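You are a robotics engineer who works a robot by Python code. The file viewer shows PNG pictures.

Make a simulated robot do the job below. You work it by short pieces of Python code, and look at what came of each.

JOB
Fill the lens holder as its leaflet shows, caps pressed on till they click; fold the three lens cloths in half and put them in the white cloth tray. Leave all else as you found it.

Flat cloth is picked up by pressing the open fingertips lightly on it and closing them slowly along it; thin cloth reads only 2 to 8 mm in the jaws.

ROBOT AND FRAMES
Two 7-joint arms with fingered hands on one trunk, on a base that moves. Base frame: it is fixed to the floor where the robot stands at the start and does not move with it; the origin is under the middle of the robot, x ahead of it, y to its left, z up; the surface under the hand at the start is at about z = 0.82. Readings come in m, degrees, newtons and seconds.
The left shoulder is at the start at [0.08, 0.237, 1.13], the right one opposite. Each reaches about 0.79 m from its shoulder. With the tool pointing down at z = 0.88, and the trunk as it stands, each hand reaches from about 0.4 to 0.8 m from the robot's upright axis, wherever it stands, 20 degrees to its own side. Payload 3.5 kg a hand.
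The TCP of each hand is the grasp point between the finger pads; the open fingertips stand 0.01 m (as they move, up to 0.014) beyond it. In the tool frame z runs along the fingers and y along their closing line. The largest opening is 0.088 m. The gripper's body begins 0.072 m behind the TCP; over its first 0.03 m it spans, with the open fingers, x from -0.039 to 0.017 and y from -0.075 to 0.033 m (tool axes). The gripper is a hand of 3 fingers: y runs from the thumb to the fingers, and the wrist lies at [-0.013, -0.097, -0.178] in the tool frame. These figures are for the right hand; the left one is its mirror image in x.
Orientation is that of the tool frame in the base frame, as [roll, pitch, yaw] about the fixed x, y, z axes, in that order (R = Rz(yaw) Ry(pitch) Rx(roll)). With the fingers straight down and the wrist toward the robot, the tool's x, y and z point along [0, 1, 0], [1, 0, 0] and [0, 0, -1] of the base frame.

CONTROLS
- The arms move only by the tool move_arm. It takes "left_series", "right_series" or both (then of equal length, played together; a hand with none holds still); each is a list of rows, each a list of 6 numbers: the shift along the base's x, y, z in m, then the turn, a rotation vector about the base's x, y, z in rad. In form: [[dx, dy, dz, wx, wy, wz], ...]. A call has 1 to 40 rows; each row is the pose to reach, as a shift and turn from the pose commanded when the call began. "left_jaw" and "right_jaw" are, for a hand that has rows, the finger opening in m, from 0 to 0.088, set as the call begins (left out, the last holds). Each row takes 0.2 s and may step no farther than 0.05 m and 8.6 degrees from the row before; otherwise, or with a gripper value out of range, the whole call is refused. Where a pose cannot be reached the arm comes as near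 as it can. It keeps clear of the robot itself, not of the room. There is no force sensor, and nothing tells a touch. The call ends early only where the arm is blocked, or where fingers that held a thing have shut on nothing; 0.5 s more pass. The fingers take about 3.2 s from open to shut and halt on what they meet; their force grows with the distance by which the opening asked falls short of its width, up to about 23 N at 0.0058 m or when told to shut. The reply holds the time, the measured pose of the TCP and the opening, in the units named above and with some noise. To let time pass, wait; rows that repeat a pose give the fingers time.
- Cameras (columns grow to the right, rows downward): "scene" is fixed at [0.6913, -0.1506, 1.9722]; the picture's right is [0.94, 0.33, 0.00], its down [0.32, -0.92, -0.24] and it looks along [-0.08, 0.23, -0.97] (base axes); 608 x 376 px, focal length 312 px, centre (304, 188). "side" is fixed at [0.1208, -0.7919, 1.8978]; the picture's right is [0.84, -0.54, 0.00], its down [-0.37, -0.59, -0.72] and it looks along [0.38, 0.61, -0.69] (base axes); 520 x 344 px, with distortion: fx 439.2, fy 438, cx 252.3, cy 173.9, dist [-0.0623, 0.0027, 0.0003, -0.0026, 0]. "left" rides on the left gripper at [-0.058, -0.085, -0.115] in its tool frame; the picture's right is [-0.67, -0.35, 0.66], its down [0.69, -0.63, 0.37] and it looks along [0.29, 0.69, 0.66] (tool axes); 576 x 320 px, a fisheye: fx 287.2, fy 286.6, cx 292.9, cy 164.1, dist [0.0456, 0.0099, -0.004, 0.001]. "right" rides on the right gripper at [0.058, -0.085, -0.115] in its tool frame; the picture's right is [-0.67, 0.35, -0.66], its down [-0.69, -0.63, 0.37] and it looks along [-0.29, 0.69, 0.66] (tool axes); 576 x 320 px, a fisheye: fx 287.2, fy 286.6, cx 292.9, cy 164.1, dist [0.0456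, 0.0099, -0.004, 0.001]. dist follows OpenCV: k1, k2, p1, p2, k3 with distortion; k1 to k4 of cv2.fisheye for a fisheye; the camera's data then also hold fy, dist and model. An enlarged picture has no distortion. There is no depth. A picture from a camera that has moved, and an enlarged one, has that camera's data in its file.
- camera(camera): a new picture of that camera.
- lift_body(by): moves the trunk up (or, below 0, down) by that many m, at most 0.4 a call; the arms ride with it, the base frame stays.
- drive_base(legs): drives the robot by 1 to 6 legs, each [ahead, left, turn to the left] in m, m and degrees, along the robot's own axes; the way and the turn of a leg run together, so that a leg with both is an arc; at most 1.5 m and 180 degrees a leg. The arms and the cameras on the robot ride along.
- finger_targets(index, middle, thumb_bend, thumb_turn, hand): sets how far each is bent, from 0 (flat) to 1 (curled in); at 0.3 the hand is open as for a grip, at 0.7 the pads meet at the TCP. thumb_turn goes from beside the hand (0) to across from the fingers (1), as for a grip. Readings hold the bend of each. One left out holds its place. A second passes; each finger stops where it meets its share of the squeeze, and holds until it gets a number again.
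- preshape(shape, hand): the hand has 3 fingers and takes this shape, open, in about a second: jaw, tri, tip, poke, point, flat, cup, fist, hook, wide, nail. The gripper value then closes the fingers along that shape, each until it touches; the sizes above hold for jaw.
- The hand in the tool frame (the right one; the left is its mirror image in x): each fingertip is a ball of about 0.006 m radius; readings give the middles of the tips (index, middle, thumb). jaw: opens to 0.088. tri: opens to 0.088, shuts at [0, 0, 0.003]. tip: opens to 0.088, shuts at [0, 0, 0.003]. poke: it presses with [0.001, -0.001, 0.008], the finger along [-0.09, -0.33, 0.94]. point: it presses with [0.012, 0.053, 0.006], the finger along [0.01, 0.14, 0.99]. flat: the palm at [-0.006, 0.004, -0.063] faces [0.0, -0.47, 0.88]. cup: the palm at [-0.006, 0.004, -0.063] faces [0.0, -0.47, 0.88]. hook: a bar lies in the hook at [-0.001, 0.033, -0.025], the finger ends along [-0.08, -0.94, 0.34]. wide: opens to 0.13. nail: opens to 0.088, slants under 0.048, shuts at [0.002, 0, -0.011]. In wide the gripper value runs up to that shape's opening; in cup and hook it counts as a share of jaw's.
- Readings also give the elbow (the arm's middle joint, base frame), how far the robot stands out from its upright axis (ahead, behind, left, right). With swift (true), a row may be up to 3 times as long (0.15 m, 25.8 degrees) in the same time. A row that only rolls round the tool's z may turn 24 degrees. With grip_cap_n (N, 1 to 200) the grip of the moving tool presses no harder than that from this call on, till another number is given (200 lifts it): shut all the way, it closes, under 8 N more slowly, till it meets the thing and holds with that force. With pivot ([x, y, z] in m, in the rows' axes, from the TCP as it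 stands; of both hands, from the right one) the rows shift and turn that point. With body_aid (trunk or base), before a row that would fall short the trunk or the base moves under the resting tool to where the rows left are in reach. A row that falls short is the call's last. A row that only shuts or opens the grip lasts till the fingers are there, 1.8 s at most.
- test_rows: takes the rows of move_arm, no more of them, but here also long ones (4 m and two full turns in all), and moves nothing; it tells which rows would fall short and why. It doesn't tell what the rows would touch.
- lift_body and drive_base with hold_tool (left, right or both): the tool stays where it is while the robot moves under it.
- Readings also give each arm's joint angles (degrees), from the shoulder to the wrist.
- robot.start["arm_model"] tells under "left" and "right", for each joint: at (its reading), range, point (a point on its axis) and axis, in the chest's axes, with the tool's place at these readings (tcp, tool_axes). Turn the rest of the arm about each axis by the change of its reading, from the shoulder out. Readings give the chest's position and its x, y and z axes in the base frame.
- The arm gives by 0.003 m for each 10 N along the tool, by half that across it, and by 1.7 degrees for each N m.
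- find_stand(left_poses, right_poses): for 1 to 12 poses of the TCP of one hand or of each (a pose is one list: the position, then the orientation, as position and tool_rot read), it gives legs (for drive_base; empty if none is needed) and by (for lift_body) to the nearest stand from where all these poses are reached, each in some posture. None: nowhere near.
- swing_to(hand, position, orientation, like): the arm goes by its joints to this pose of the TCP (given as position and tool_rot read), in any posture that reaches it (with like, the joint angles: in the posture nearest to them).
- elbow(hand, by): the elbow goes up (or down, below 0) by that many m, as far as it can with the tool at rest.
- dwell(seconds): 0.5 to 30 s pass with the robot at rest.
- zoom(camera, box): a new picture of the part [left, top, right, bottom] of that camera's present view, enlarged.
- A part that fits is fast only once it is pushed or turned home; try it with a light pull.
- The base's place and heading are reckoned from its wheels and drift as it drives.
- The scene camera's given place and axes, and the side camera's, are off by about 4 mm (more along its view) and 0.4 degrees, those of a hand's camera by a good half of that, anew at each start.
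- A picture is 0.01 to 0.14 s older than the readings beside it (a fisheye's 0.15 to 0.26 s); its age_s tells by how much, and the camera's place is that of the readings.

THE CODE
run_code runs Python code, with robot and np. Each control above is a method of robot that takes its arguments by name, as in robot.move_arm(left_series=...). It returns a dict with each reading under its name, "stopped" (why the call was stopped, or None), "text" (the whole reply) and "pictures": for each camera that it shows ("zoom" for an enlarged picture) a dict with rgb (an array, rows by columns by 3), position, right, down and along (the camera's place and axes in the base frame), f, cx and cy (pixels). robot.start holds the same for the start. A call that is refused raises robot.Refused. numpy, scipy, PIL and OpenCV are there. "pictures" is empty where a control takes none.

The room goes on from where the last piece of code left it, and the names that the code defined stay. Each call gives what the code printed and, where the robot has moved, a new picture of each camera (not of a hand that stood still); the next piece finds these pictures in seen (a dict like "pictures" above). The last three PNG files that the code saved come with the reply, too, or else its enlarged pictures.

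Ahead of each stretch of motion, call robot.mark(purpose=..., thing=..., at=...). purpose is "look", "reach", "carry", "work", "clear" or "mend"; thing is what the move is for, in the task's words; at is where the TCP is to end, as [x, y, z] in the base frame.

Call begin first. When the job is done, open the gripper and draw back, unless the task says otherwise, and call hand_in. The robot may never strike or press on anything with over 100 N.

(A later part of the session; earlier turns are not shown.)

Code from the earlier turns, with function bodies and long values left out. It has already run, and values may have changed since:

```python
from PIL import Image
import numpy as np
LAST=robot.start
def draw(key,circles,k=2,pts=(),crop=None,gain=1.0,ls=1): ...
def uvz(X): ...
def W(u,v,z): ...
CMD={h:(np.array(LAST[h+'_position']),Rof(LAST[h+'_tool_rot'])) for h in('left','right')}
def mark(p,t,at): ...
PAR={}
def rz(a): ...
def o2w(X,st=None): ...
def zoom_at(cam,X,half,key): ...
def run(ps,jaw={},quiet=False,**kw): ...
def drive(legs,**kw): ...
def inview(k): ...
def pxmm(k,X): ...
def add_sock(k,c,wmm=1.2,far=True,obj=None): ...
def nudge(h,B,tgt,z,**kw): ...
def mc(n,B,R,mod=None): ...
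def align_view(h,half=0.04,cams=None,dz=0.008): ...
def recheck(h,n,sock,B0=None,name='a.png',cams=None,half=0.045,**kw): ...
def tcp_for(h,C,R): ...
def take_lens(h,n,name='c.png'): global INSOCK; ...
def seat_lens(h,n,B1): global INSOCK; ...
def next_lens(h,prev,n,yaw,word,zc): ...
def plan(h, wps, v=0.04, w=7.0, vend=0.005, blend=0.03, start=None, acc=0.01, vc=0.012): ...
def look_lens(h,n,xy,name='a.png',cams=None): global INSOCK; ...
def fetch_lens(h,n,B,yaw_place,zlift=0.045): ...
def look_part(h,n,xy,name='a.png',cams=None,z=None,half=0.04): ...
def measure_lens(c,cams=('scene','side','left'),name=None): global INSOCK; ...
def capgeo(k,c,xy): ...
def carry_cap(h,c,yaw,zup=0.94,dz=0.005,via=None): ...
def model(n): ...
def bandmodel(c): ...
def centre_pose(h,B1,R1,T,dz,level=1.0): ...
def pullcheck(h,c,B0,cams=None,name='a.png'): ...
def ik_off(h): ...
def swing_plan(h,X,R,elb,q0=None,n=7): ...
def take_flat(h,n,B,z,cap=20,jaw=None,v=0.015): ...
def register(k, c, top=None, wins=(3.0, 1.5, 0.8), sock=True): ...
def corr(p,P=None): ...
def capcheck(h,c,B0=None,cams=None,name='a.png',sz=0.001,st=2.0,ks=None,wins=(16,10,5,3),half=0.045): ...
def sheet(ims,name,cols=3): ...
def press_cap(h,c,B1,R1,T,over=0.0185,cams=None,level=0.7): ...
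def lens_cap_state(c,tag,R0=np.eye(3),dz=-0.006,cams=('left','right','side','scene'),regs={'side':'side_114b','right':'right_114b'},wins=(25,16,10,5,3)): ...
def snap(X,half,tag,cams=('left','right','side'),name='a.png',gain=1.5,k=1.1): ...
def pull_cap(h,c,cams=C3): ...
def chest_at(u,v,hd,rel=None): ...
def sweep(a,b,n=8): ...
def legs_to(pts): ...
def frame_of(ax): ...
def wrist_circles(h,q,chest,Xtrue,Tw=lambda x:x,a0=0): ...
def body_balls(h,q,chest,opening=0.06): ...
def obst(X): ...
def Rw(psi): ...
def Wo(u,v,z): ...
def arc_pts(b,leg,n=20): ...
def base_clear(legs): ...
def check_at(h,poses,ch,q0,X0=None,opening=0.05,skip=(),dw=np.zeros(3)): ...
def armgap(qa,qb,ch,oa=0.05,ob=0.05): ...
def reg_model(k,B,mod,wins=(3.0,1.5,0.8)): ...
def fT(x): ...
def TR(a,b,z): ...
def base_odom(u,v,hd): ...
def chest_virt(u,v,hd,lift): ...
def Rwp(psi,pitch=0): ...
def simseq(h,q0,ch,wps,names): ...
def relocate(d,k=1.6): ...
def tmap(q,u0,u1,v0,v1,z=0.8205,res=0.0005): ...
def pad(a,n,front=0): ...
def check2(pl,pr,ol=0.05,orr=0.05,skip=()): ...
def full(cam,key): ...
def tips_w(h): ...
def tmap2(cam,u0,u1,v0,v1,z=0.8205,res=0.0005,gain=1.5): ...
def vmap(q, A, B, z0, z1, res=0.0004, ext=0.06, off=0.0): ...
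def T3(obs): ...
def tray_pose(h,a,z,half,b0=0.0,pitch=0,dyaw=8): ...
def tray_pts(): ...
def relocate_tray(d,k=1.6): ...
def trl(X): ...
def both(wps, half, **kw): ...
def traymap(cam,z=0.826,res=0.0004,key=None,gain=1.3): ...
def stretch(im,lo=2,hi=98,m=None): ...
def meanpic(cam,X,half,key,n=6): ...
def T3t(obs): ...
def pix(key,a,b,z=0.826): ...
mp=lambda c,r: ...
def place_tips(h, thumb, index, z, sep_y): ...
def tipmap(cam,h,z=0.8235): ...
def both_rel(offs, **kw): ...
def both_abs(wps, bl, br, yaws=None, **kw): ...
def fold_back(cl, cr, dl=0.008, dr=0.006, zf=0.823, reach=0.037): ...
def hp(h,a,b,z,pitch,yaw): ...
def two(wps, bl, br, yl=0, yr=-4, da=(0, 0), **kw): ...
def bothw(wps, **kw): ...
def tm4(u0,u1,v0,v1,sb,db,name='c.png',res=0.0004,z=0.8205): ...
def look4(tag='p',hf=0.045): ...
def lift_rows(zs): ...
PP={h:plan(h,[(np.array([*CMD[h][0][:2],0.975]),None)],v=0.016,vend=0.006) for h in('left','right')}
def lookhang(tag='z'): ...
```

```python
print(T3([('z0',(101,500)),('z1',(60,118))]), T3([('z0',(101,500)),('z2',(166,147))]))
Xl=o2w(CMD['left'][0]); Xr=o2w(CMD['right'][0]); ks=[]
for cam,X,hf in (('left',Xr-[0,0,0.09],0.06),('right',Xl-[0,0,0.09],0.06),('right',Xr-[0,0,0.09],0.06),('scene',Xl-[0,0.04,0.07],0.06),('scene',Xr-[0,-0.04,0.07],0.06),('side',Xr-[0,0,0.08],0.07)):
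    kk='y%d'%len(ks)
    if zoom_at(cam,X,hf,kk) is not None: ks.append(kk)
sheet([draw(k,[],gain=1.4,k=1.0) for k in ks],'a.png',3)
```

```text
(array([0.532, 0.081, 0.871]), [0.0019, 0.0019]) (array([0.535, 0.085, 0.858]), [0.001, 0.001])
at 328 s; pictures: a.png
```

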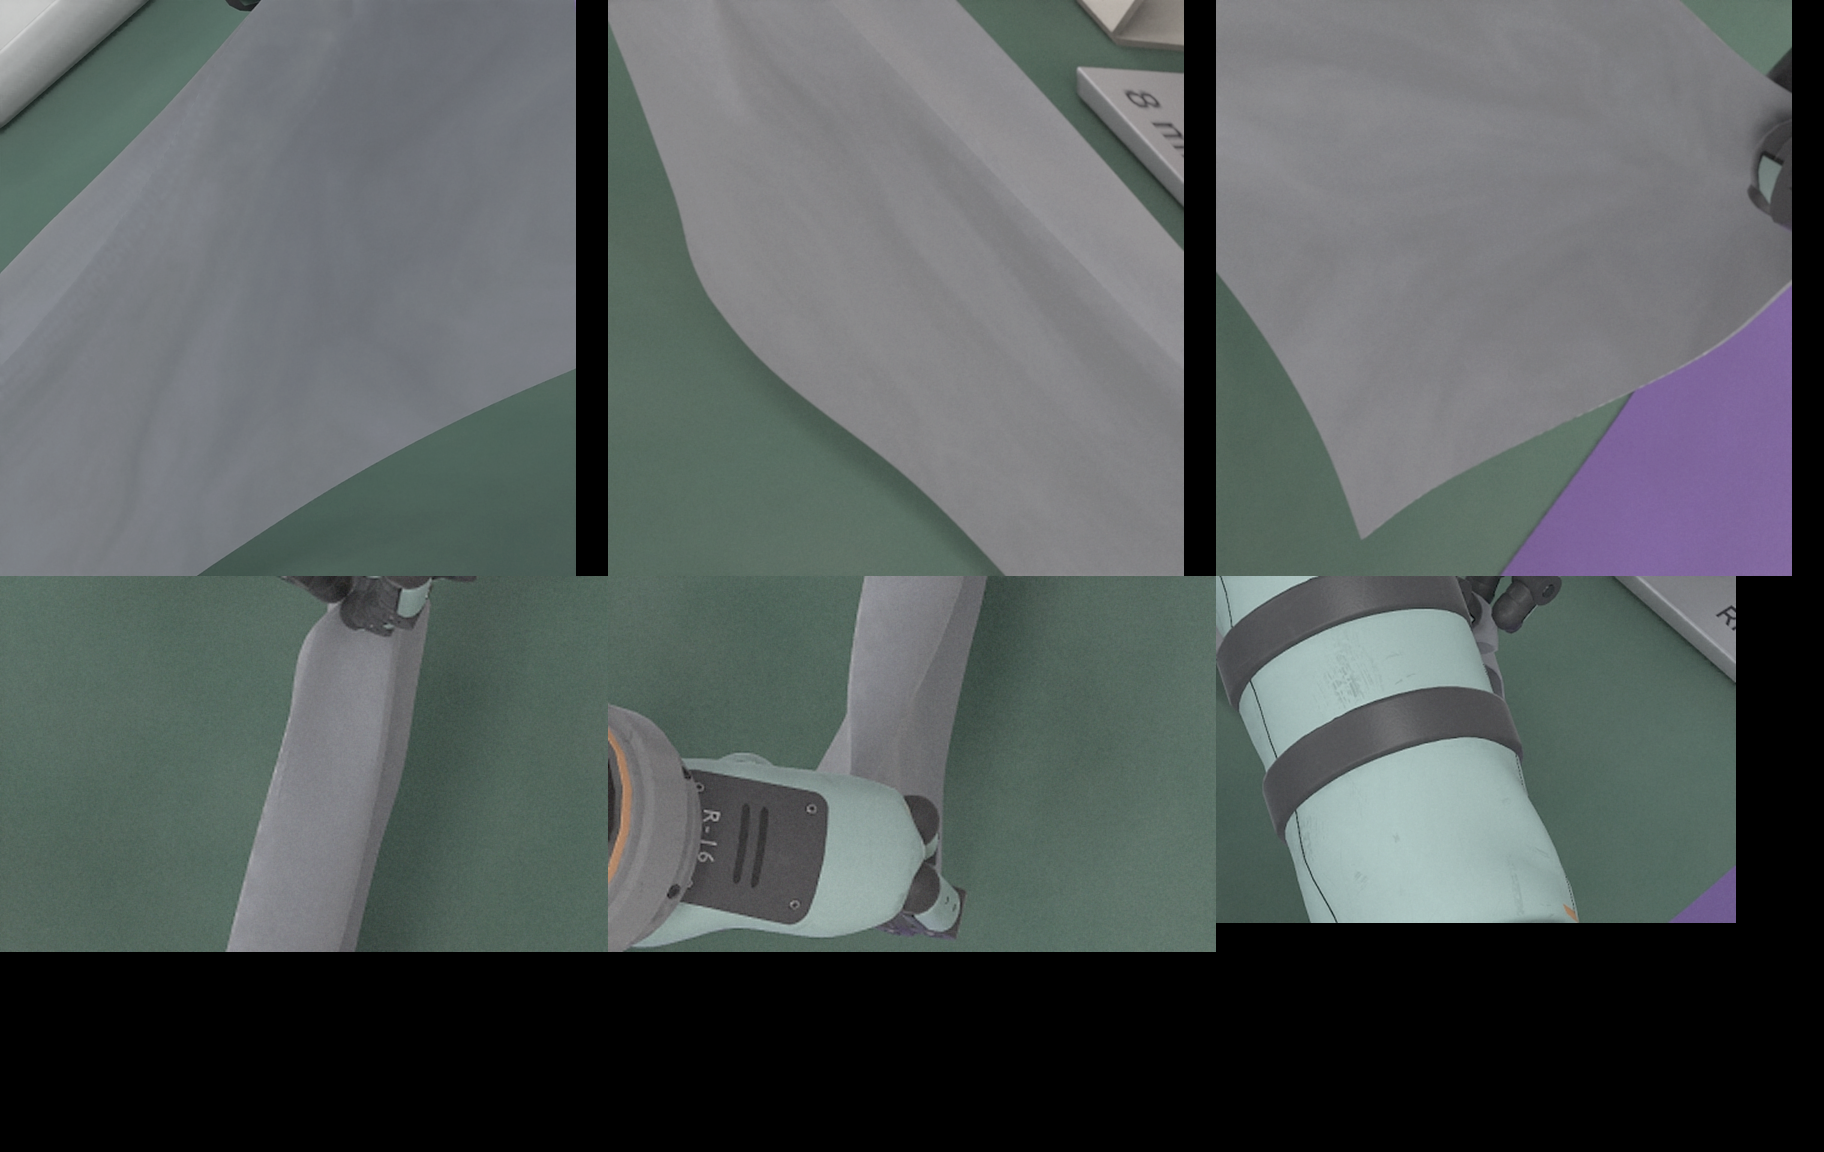

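```python
lg=legs_to([(0.093,-0.2595,-14.2)]); print(lg); base_clear(lg)
b=LAST['robot x, y, heading']
def path_of(X,lg):
    b=LAST['robot x, y, heading']; d=rz(-np.radians(b[2]))@(X-np.array([b[0],b[1],0])); out=[]
    for leg in lg:
        pts=arc_pts(b,leg); b=pts[-1]
        out+=[np.round(uvz(o2w(np.array([p[0],p[1],0])+rz(np.radians(p[2]))@d)),3) for p in pts]
    return out
for X in (CMD['left'][0],np.array(LAST['left_elbow'])):
    o=path_of(X,lg); print([tuple(map(float,p)) for p in o[::max(1,len(o)//6)]])
```

```text
[[0.1878107220797093, -0.1970347315664472, -14.083034209461765]]
[ 0.093 -0.26   0.   ] -14.200000000000001 0.09964844182889679
[(0.545, 0.07, 0.975), (0.578, 0.014, 0.975), (0.609, -0.043, 0.975), (0.637, -0.101, 0.975), (0.664, -0.16, 0.975), (0.687, -0.22, 0.975), (0.709, -0.281, 0.975)]
[(0.34, 0.327, 1.036), (0.383, 0.28, 1.036), (0.424, 0.23, 1.036), (0.463, 0.179, 1.036), (0.5, 0.126, 1.036), (0.535, 0.073, 1.036), (0.568, 0.017, 1.036)]
at 328 s; pictures: none, as the robot has not moved
```

```python
mark('carry','grey lens cloth',TR(-0.10,-0.106,0.975))
drive(lg); robot.dwell(seconds=0.5)
def tray_sheet(tag):
    for c in('left','right'): full(c,c+'_'+tag)
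    sheet([draw(c+'_'+tag,[],k=1.6,gain=1.3,pts=tray_pts()+[PAR['p_'+n] for n in inview(c+'_'+tag) if n[0] in 'HP']) for c in('left','right')],'a.png',2)
    for h in('left','right'): print(h,np.round(trl(o2w(CMD[h][0])),4))
tray_sheet('s7')
```

```text
left t 330.3 pos [ 0.7175 -0.2337  0.9749] off mm [0. 0. 0.] deg [0. 0. 0.] open 0.0024 elbow [0.555, 0.055, 1.036] q [ 111.   58.  -50.  100.  110. -119.  100.]
right t 330.3 pos [ 0.6911 -0.4443  0.9748] off mm [0. 0. 0.] deg [0. 0. 0.] open 0.0038 elbow [0.432, -0.671, 1.063] q [ 118.   58.  -61.   98.  109. -110.   97.]
chest [0.178, -0.2597, 0.9749] [0.0901, -0.2449, -9.4]
left [-0.1092  0.0962  0.9749]
right [-0.1035 -0.116   0.9748]
at 332 s; pictures: scene, right, left, side, a.png
```

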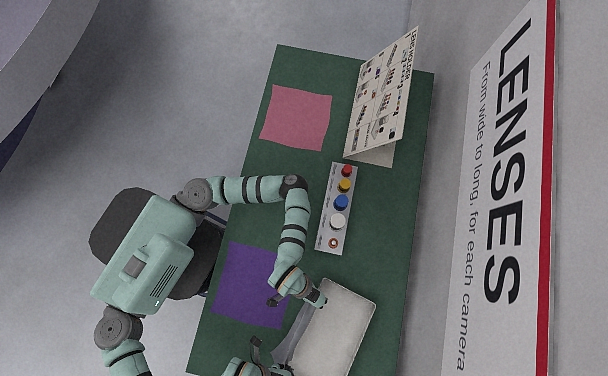

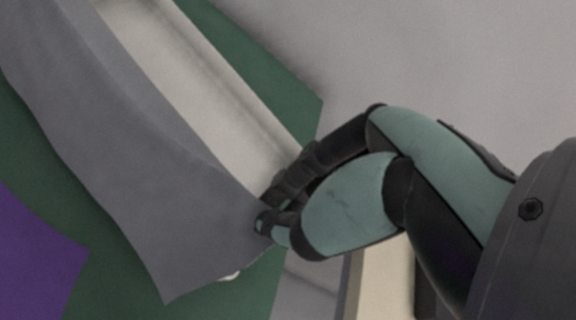

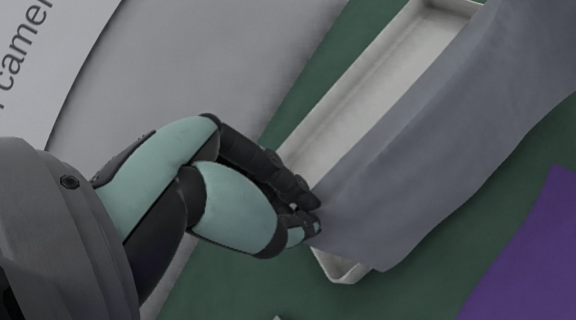

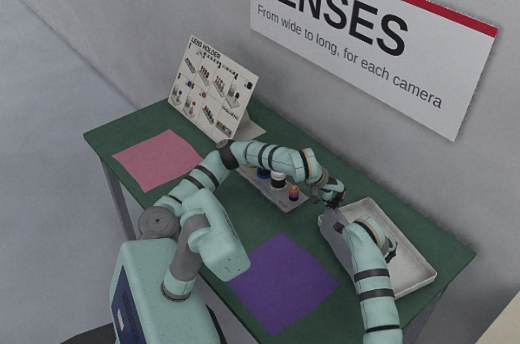

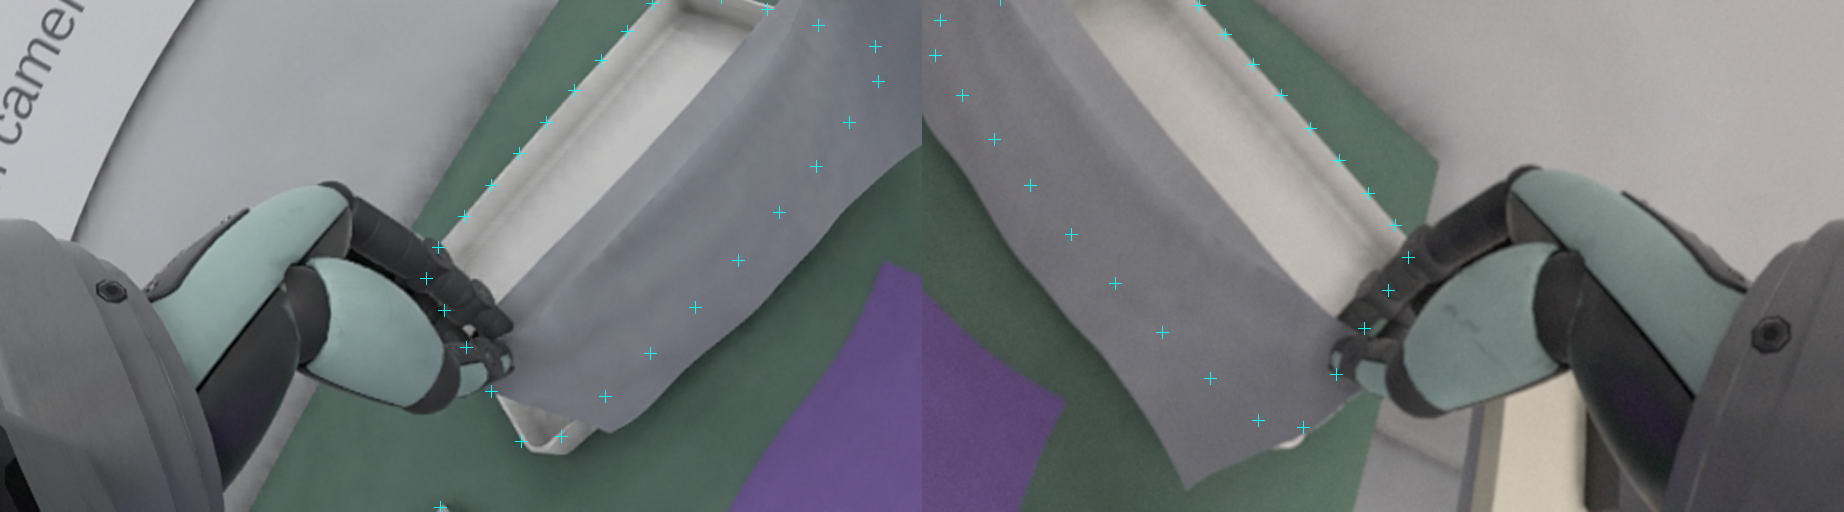

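```python
ks=[]
for cam,X,hf in (('scene',TR(-0.1,0,0.88),0.13),('side',TR(-0.1,0.08,0.88),0.08),('left',TR(-0.11,0.11,0.86),0.04),('right',TR(-0.11,-0.125,0.86),0.05),('scene',TR(-0.1,0.03,0.87),0.06),('scene',TR(-0.1,-0.07,0.87),0.06)):
    kk='y%d'%len(ks)
    if zoom_at(cam,X,hf,kk) is not None: ks.append(kk)
sheet([draw(k,[],gain=1.4,k=1.0,pts=tray_pts()) for k in ks],'a.png',3)
```

```text
at 332 s; pictures: a.png
```

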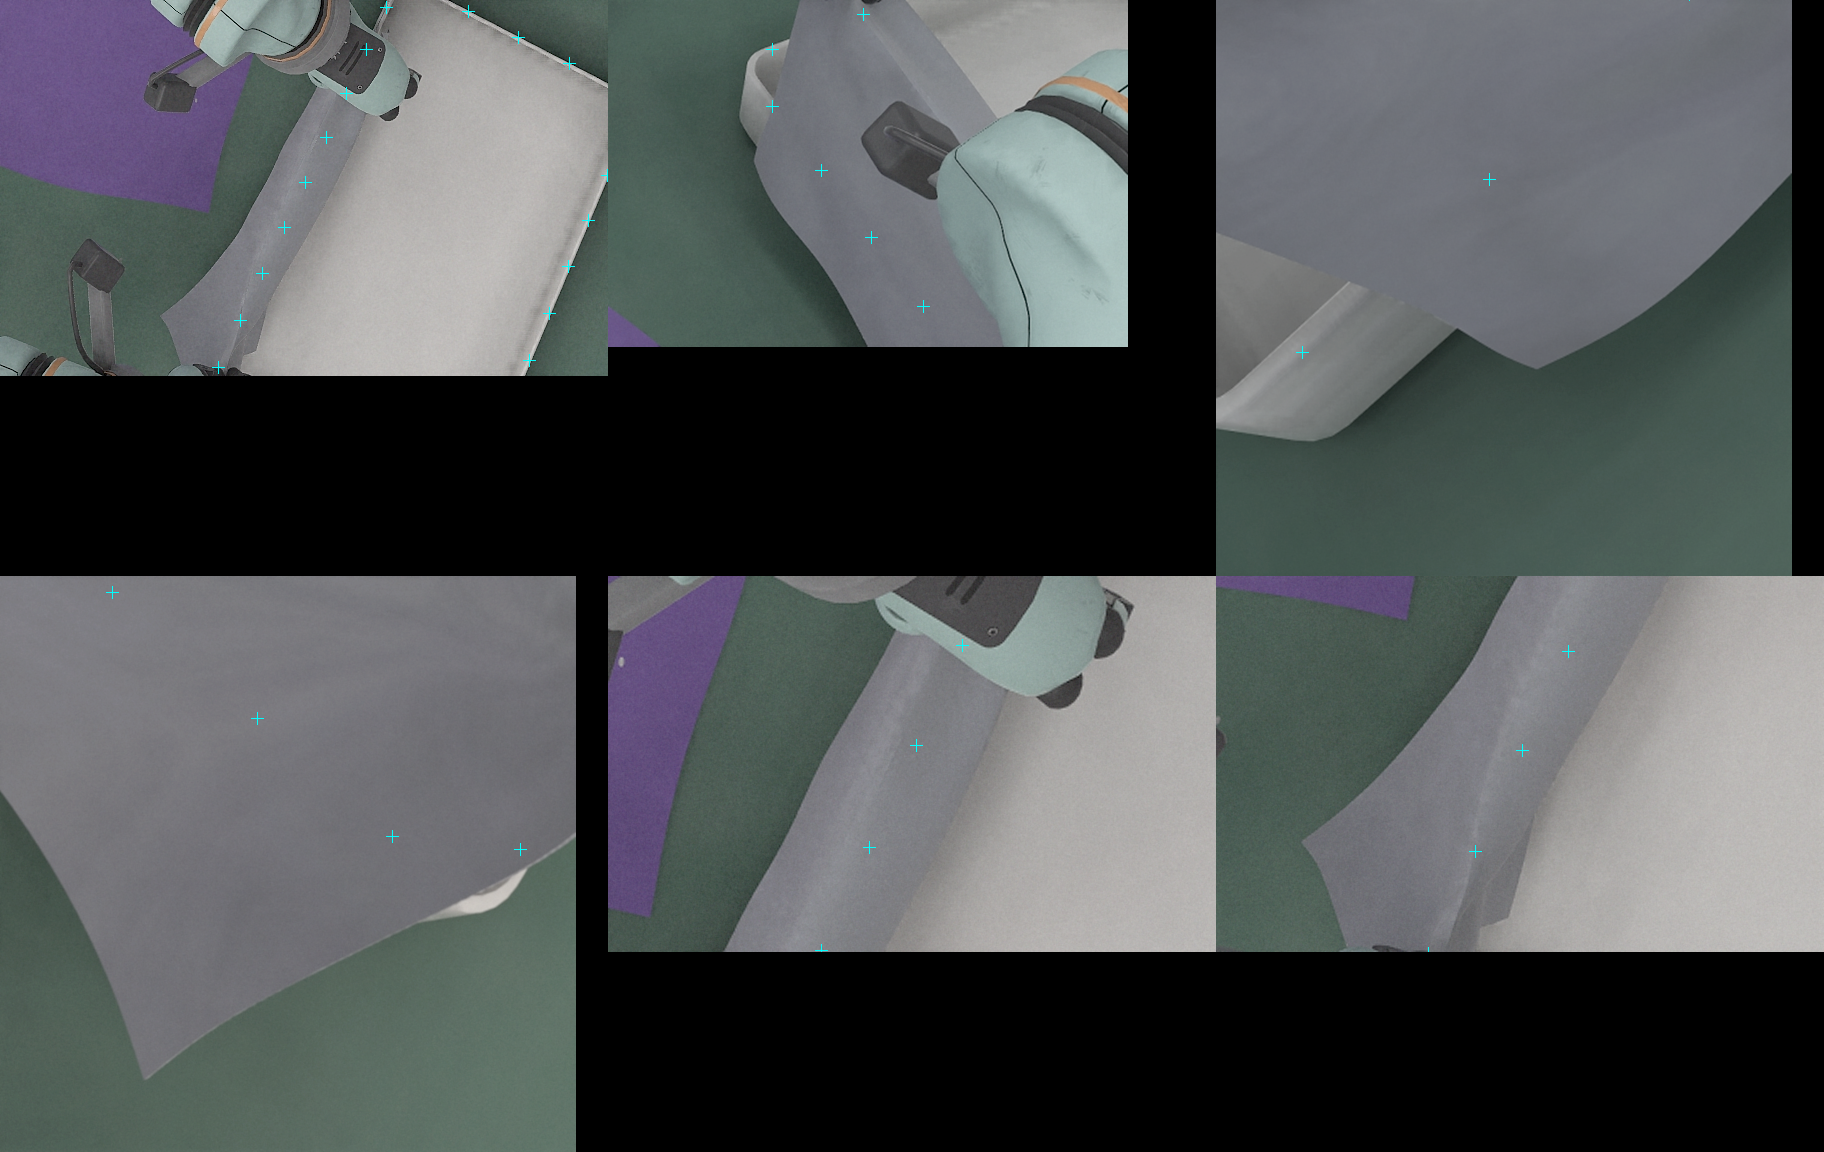

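```python
PP=both([(-0.093,0.942,0,-0.003),(-0.05,0.932,0,0),(0.0,0.905,0,0),(0.035,0.868,0,0),(0.05,0.845,0,0)],0.106,v=0.015,vend=0.005,blend=0.02,vc=0.02)
print(len(PP['left'])); check2(PP['left'],PP['right'],0.0,0.0)
mark('carry','grey lens cloth',o2w(PP['right'][-1][0]))
run({h:PP[h]+[PP[h][-1]] for h in PP})
def tr4(z=0.8245,name='c.png'):
    zoom_at('scene',TR(0,0,z),0.2,'tray_scene'); zoom_at('side',TR(0,0,z),0.2,'tray_side')
    Image.fromarray(np.vstack([np.hstack([traymap(c,z=z,key='tray_'+c if c in('scene','side') else None) for c in cc]) for cc in(('scene','side'),('left','right'))])).save(name)
tr4()
```

```text
16
left end [100.  39. -48.  60.  79. -89.  59.] {}
right end [107.  36. -61.  55.  84. -84.  66.] {}
max j4 100.0 98.0 max j7 97.0 98.0 gap (0.059, 'cam', 'cam', 0)
every row is in reach
left t 336.2 pos [ 0.8767 -0.248   0.8446] off mm [ 0.3 -0.  -0.4] deg [ 0.2 -0.3 -0. ] open 0.0024 elbow [0.575, -0.021, 0.956] q [100.  39. -48.  60.  79. -89.  60.]
right t 336.2 pos [ 0.8452 -0.4576  0.8445] off mm [ 0.9  0.2 -0.4] deg [0.  0.1 0.1] open 0.0038 elbow [0.488, -0.585, 0.982] q [107.  36. -61.  55.  83. -84.  66.]
chest [0.1789, -0.2598, 0.9748] [0.0901, -0.2448, -9.4]
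at 336 s; pictures: scene, right, left, side, c.png
```

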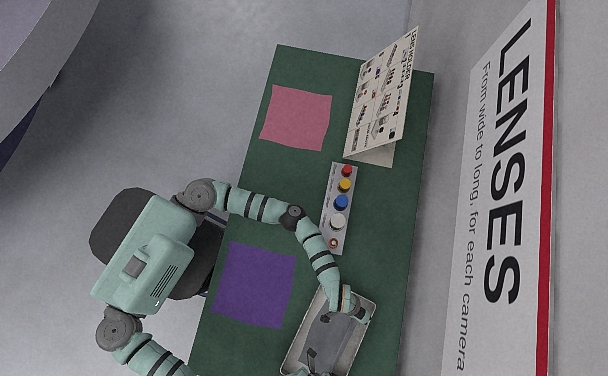

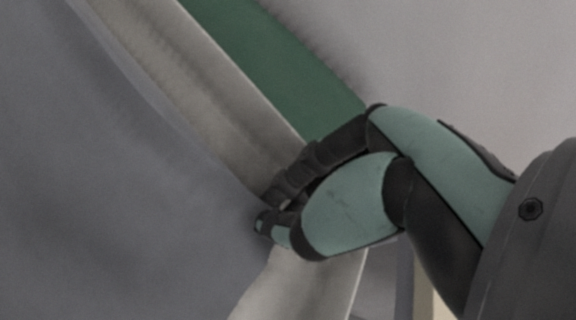

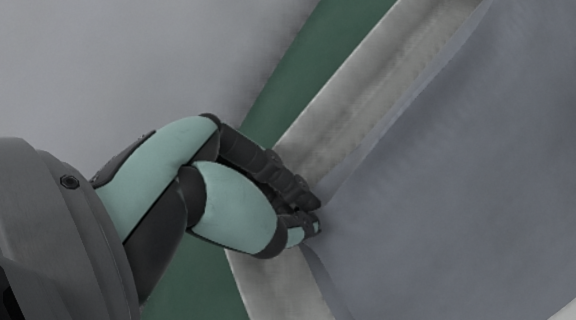

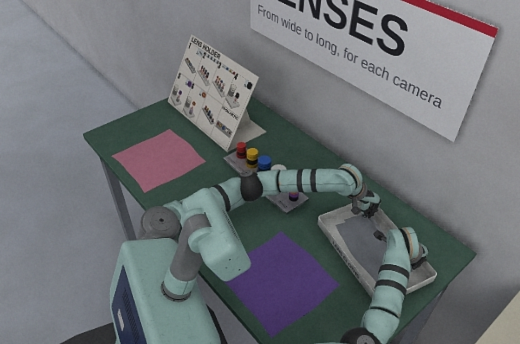

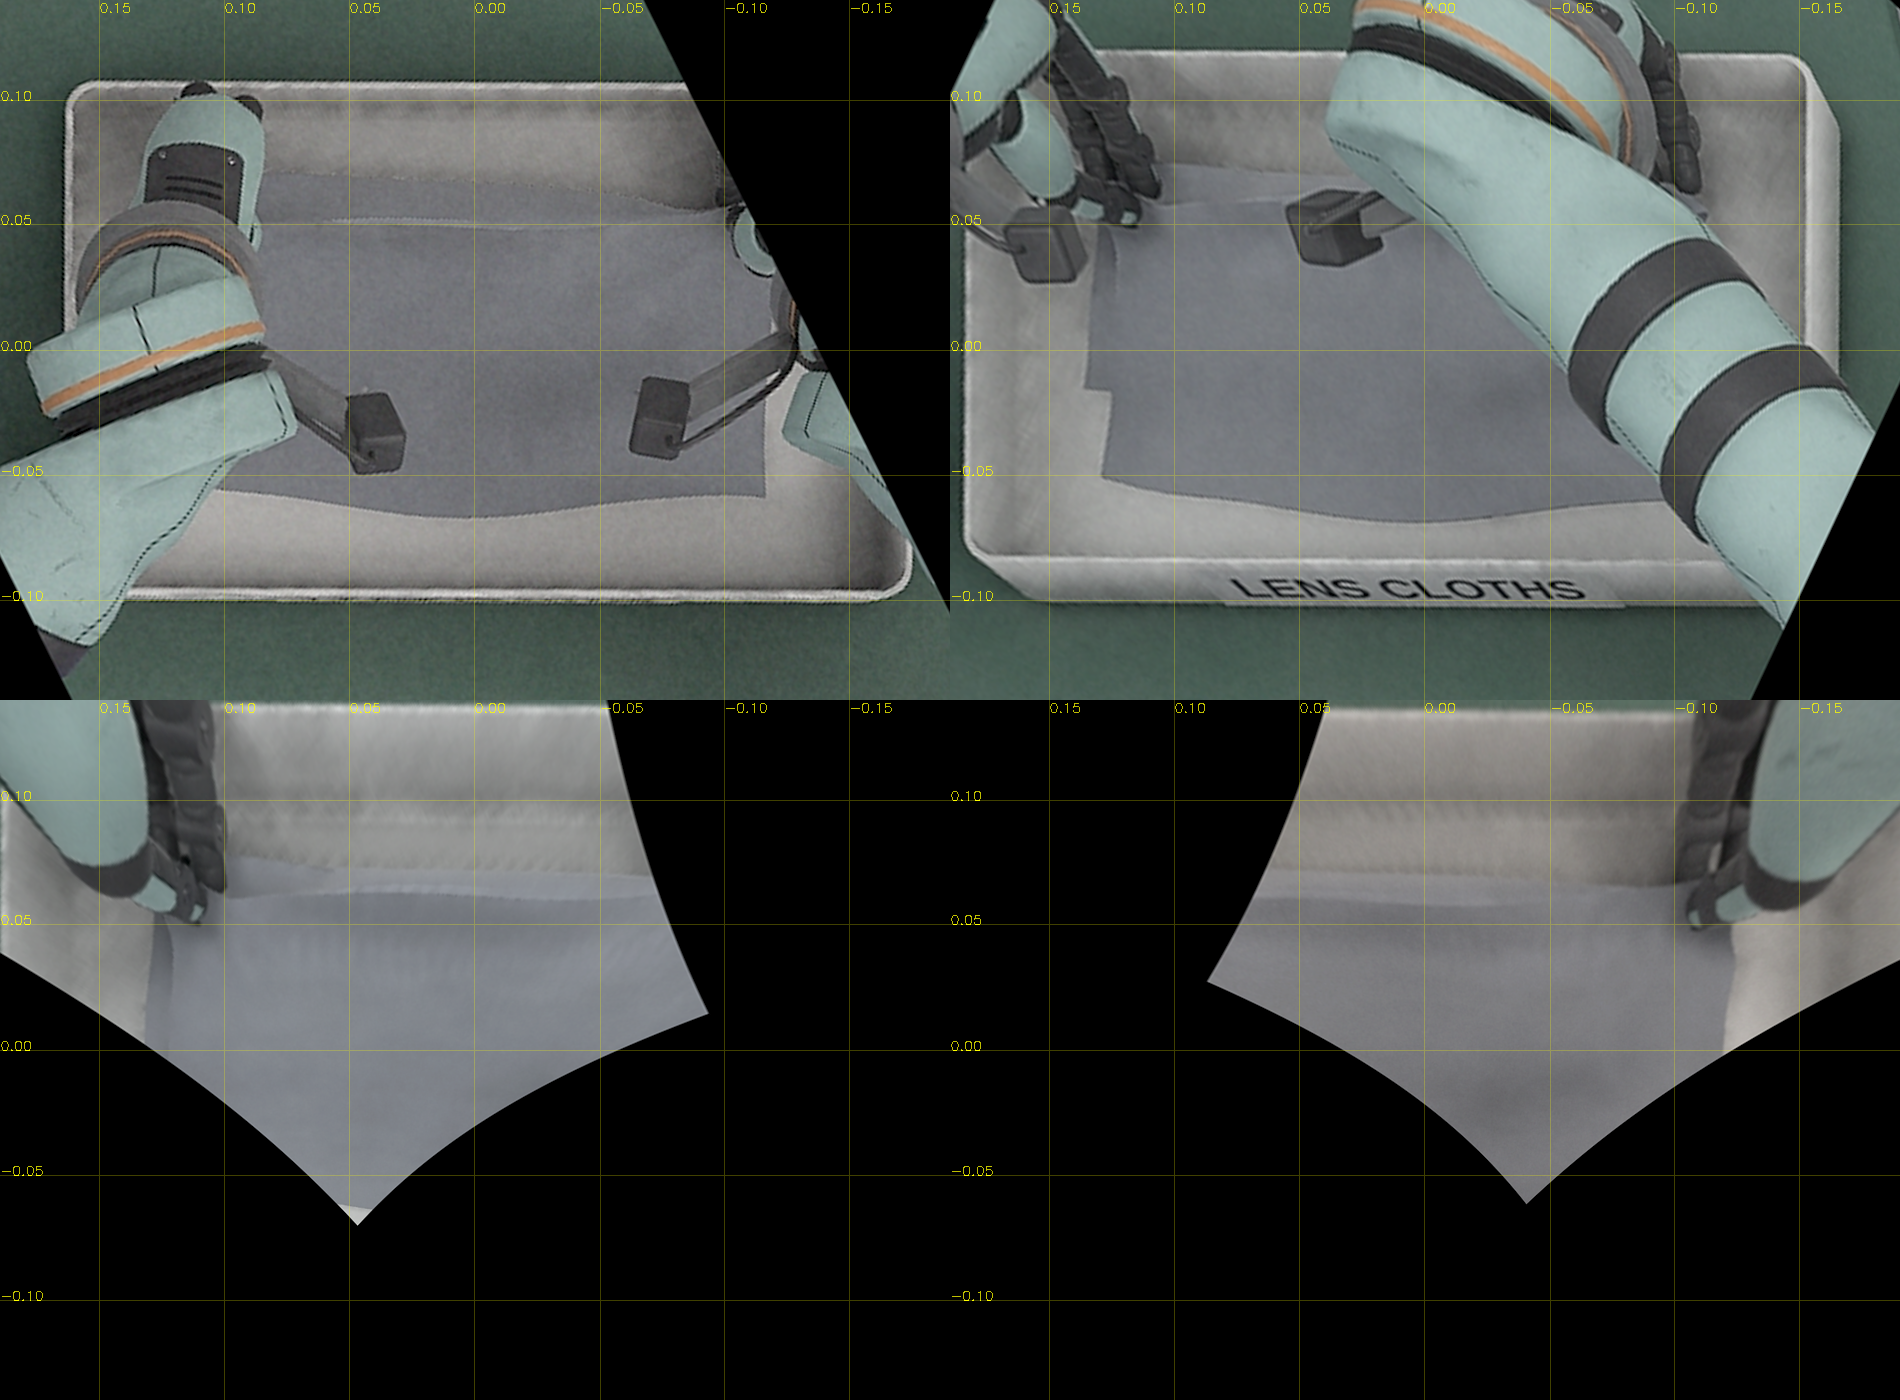

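```python
ks=[]
for cam,X,hf in (('side',TR(-0.015,0.13,0.825),0.035),('side',TR(0.04,0.125,0.83),0.04),('left',TR(0.03,0.125,0.826),0.035),('right',TR(0.03,-0.12,0.826),0.04),('scene',TR(-0.03,-0.11,0.826),0.05),('side',TR(0.0,-0.12,0.826),0.07)):
    kk='y%d'%len(ks)
    if zoom_at(cam,X,hf,kk) is not None: ks.append(kk)
sheet([draw(k,[],gain=1.4,k=1.0) for k in ks],'a.png',3)
```

```text
at 336 s; pictures: a.png
```

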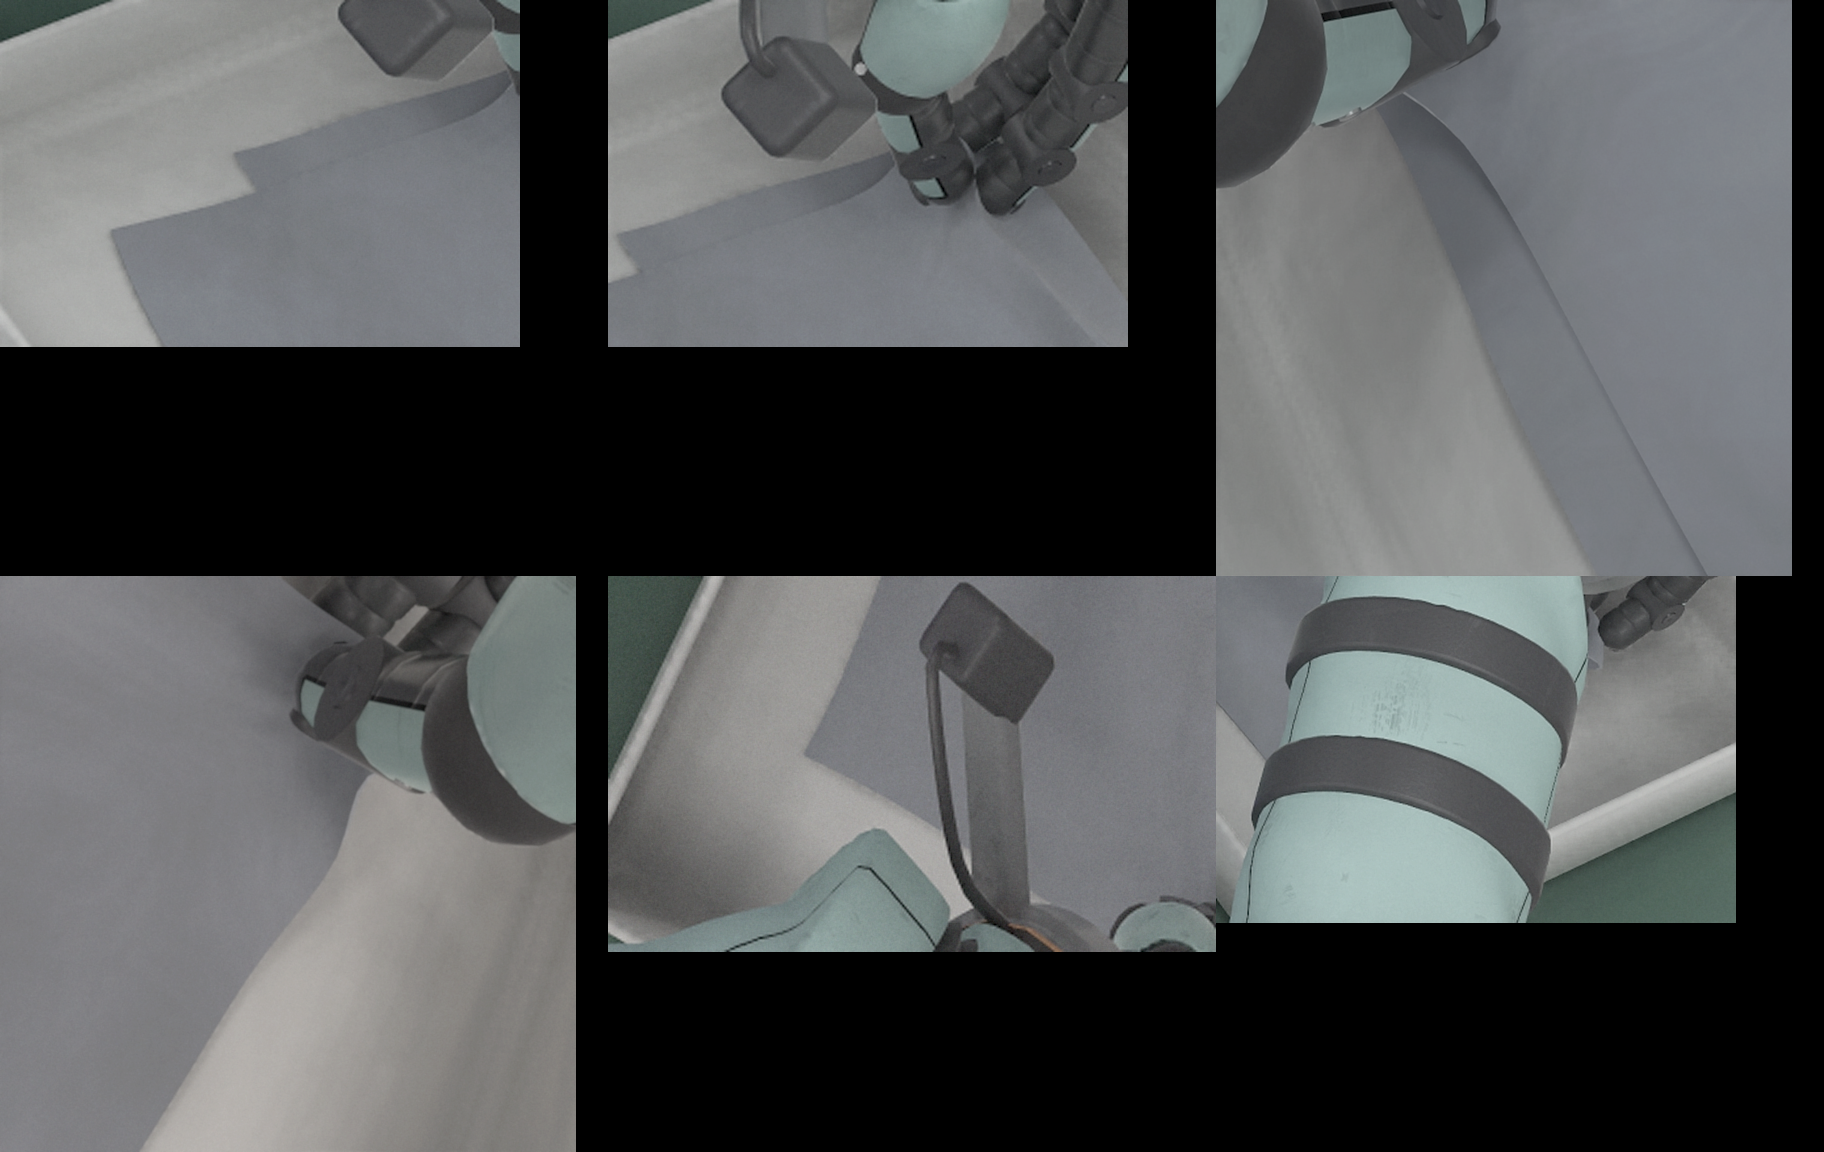

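```python
PP=both([(0.03,0.89,0,0),(-0.02,0.965,0,0),(-0.08,0.992,0,0),(-0.148,0.988,0,0),(-0.152,0.956,0,0)],0.106,v=0.026,vend=0.006,blend=0.025,vc=0.018)
print(len(PP['left'])); check2(PP['left'],PP['right'],0.0,0.0)
mark('mend','grey lens cloth',o2w(PP['right'][-1][0]))
run({h:PP[h]+[PP[h][-1]] for h in PP})
def rimlook():
    ks=[]
    for cam,X,hf in (('scene',TR(-0.13,0,0.88),0.14),('side',TR(-0.13,0.09,0.87),0.08),('left',TR(-0.14,0.11,0.85),0.05),('right',TR(-0.14,-0.125,0.85),0.06),('scene',TR(-0.12,0.09,0.87),0.06),('side',TR(-0.13,-0.1,0.87),0.08)):
        kk='y%d'%len(ks)
        if zoom_at(cam,X,hf,kk) is not None: ks.append(kk)
    sheet([draw(k,[],gain=1.4,k=1.0) for k in ks],'a.png',3)
rimlook()
```

```text
16
left end [ 108.   63.  -50.  113.  113. -118.  105.] {}
right end [ 119.   61.  -63.  110.  112. -113.  110.] {}
max j4 113.0 110.0 max j7 105.0 110.0 gap (0.061, 'cam', 'cam', 0)
every row is in reach
left t 340.0 pos [ 0.6769 -0.2175  0.9558] off mm [ 0.2 -0.1 -0.2] deg [ 0.   0.1 -0. ] open 0.0024 elbow [0.543, 0.086, 1.034] q [ 108.   64.  -50.  113.  112. -118.  104.]
right t 340.0 pos [ 0.6447 -0.4272  0.9556] off mm [ 0.1  0.  -0.3] deg [0.  0.2 0.2] open 0.0035 elbow [0.424, -0.68, 1.066] q [ 118.   60.  -62.  110.  112. -113.  110.]
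chest [0.178, -0.2596, 0.9749] [0.09, -0.2448, -9.4]
at 340 s; pictures: scene, right, left, side, a.png
```

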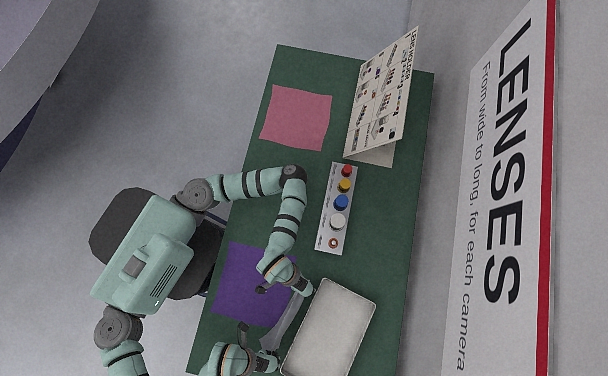

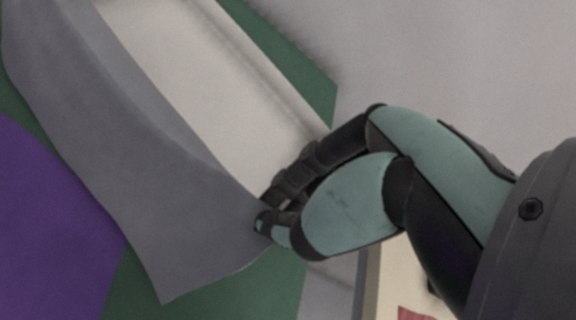

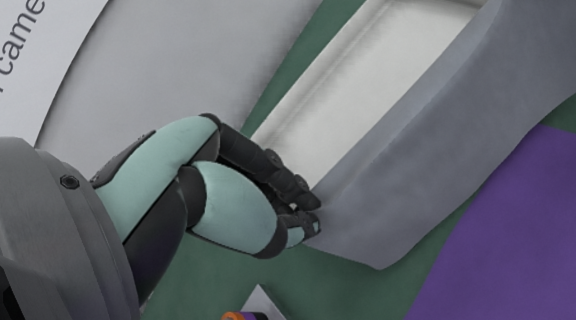

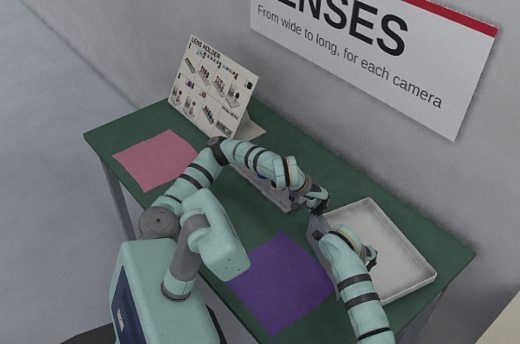

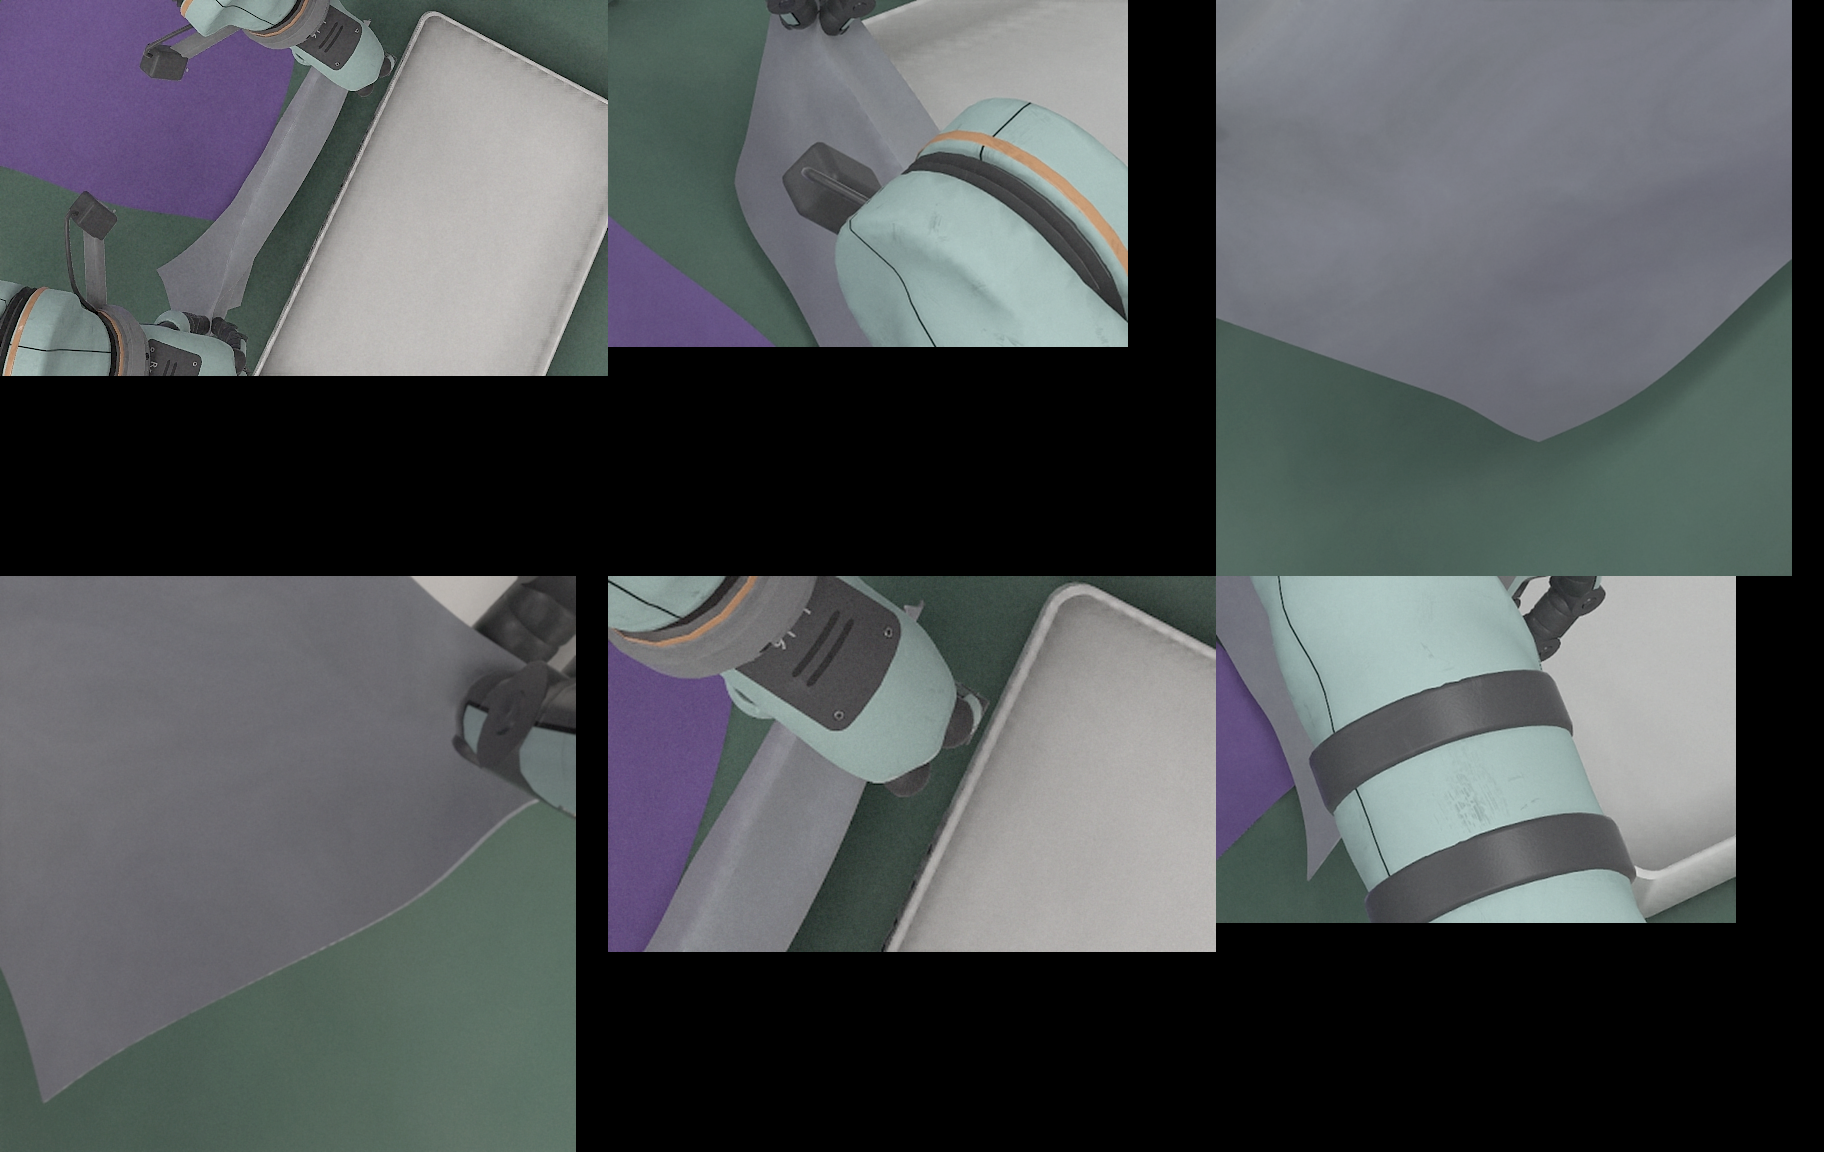

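```python
PP=both([(-0.10,0.943,0,0),(-0.04,0.91,0,0),(0.01,0.868,0,0),(0.05,0.845,0,0)],0.106,v=0.016,vend=0.005,blend=0.025,vc=0.02)
print(len(PP['left']))
mark('carry','grey lens cloth',o2w(PP['right'][-1][0]))
run({h:PP[h]+[PP[h][-1]] for h in PP})
tr4()
```

```text
17
left t 344.6 pos [ 0.8773 -0.2481  0.8445] off mm [ 0.9 -0.1 -0.5] deg [ 0.   0.1 -0. ] open 0.0024 elbow [0.575, -0.024, 0.955] q [100.  38. -47.  60.  79. -89.  59.]
right t 344.6 pos [ 0.8448 -0.4578  0.8446] off mm [ 0.5 -0.  -0.3] deg [0.  0.1 0.1] open 0.0035 elbow [0.488, -0.585, 0.981] q [106.  35. -60.  55.  82. -85.  65.]
chest [0.1786, -0.2597, 0.9757] [0.09, -0.2448, -9.4]
at 345 s; pictures: scene, right, left, side, c.png
```

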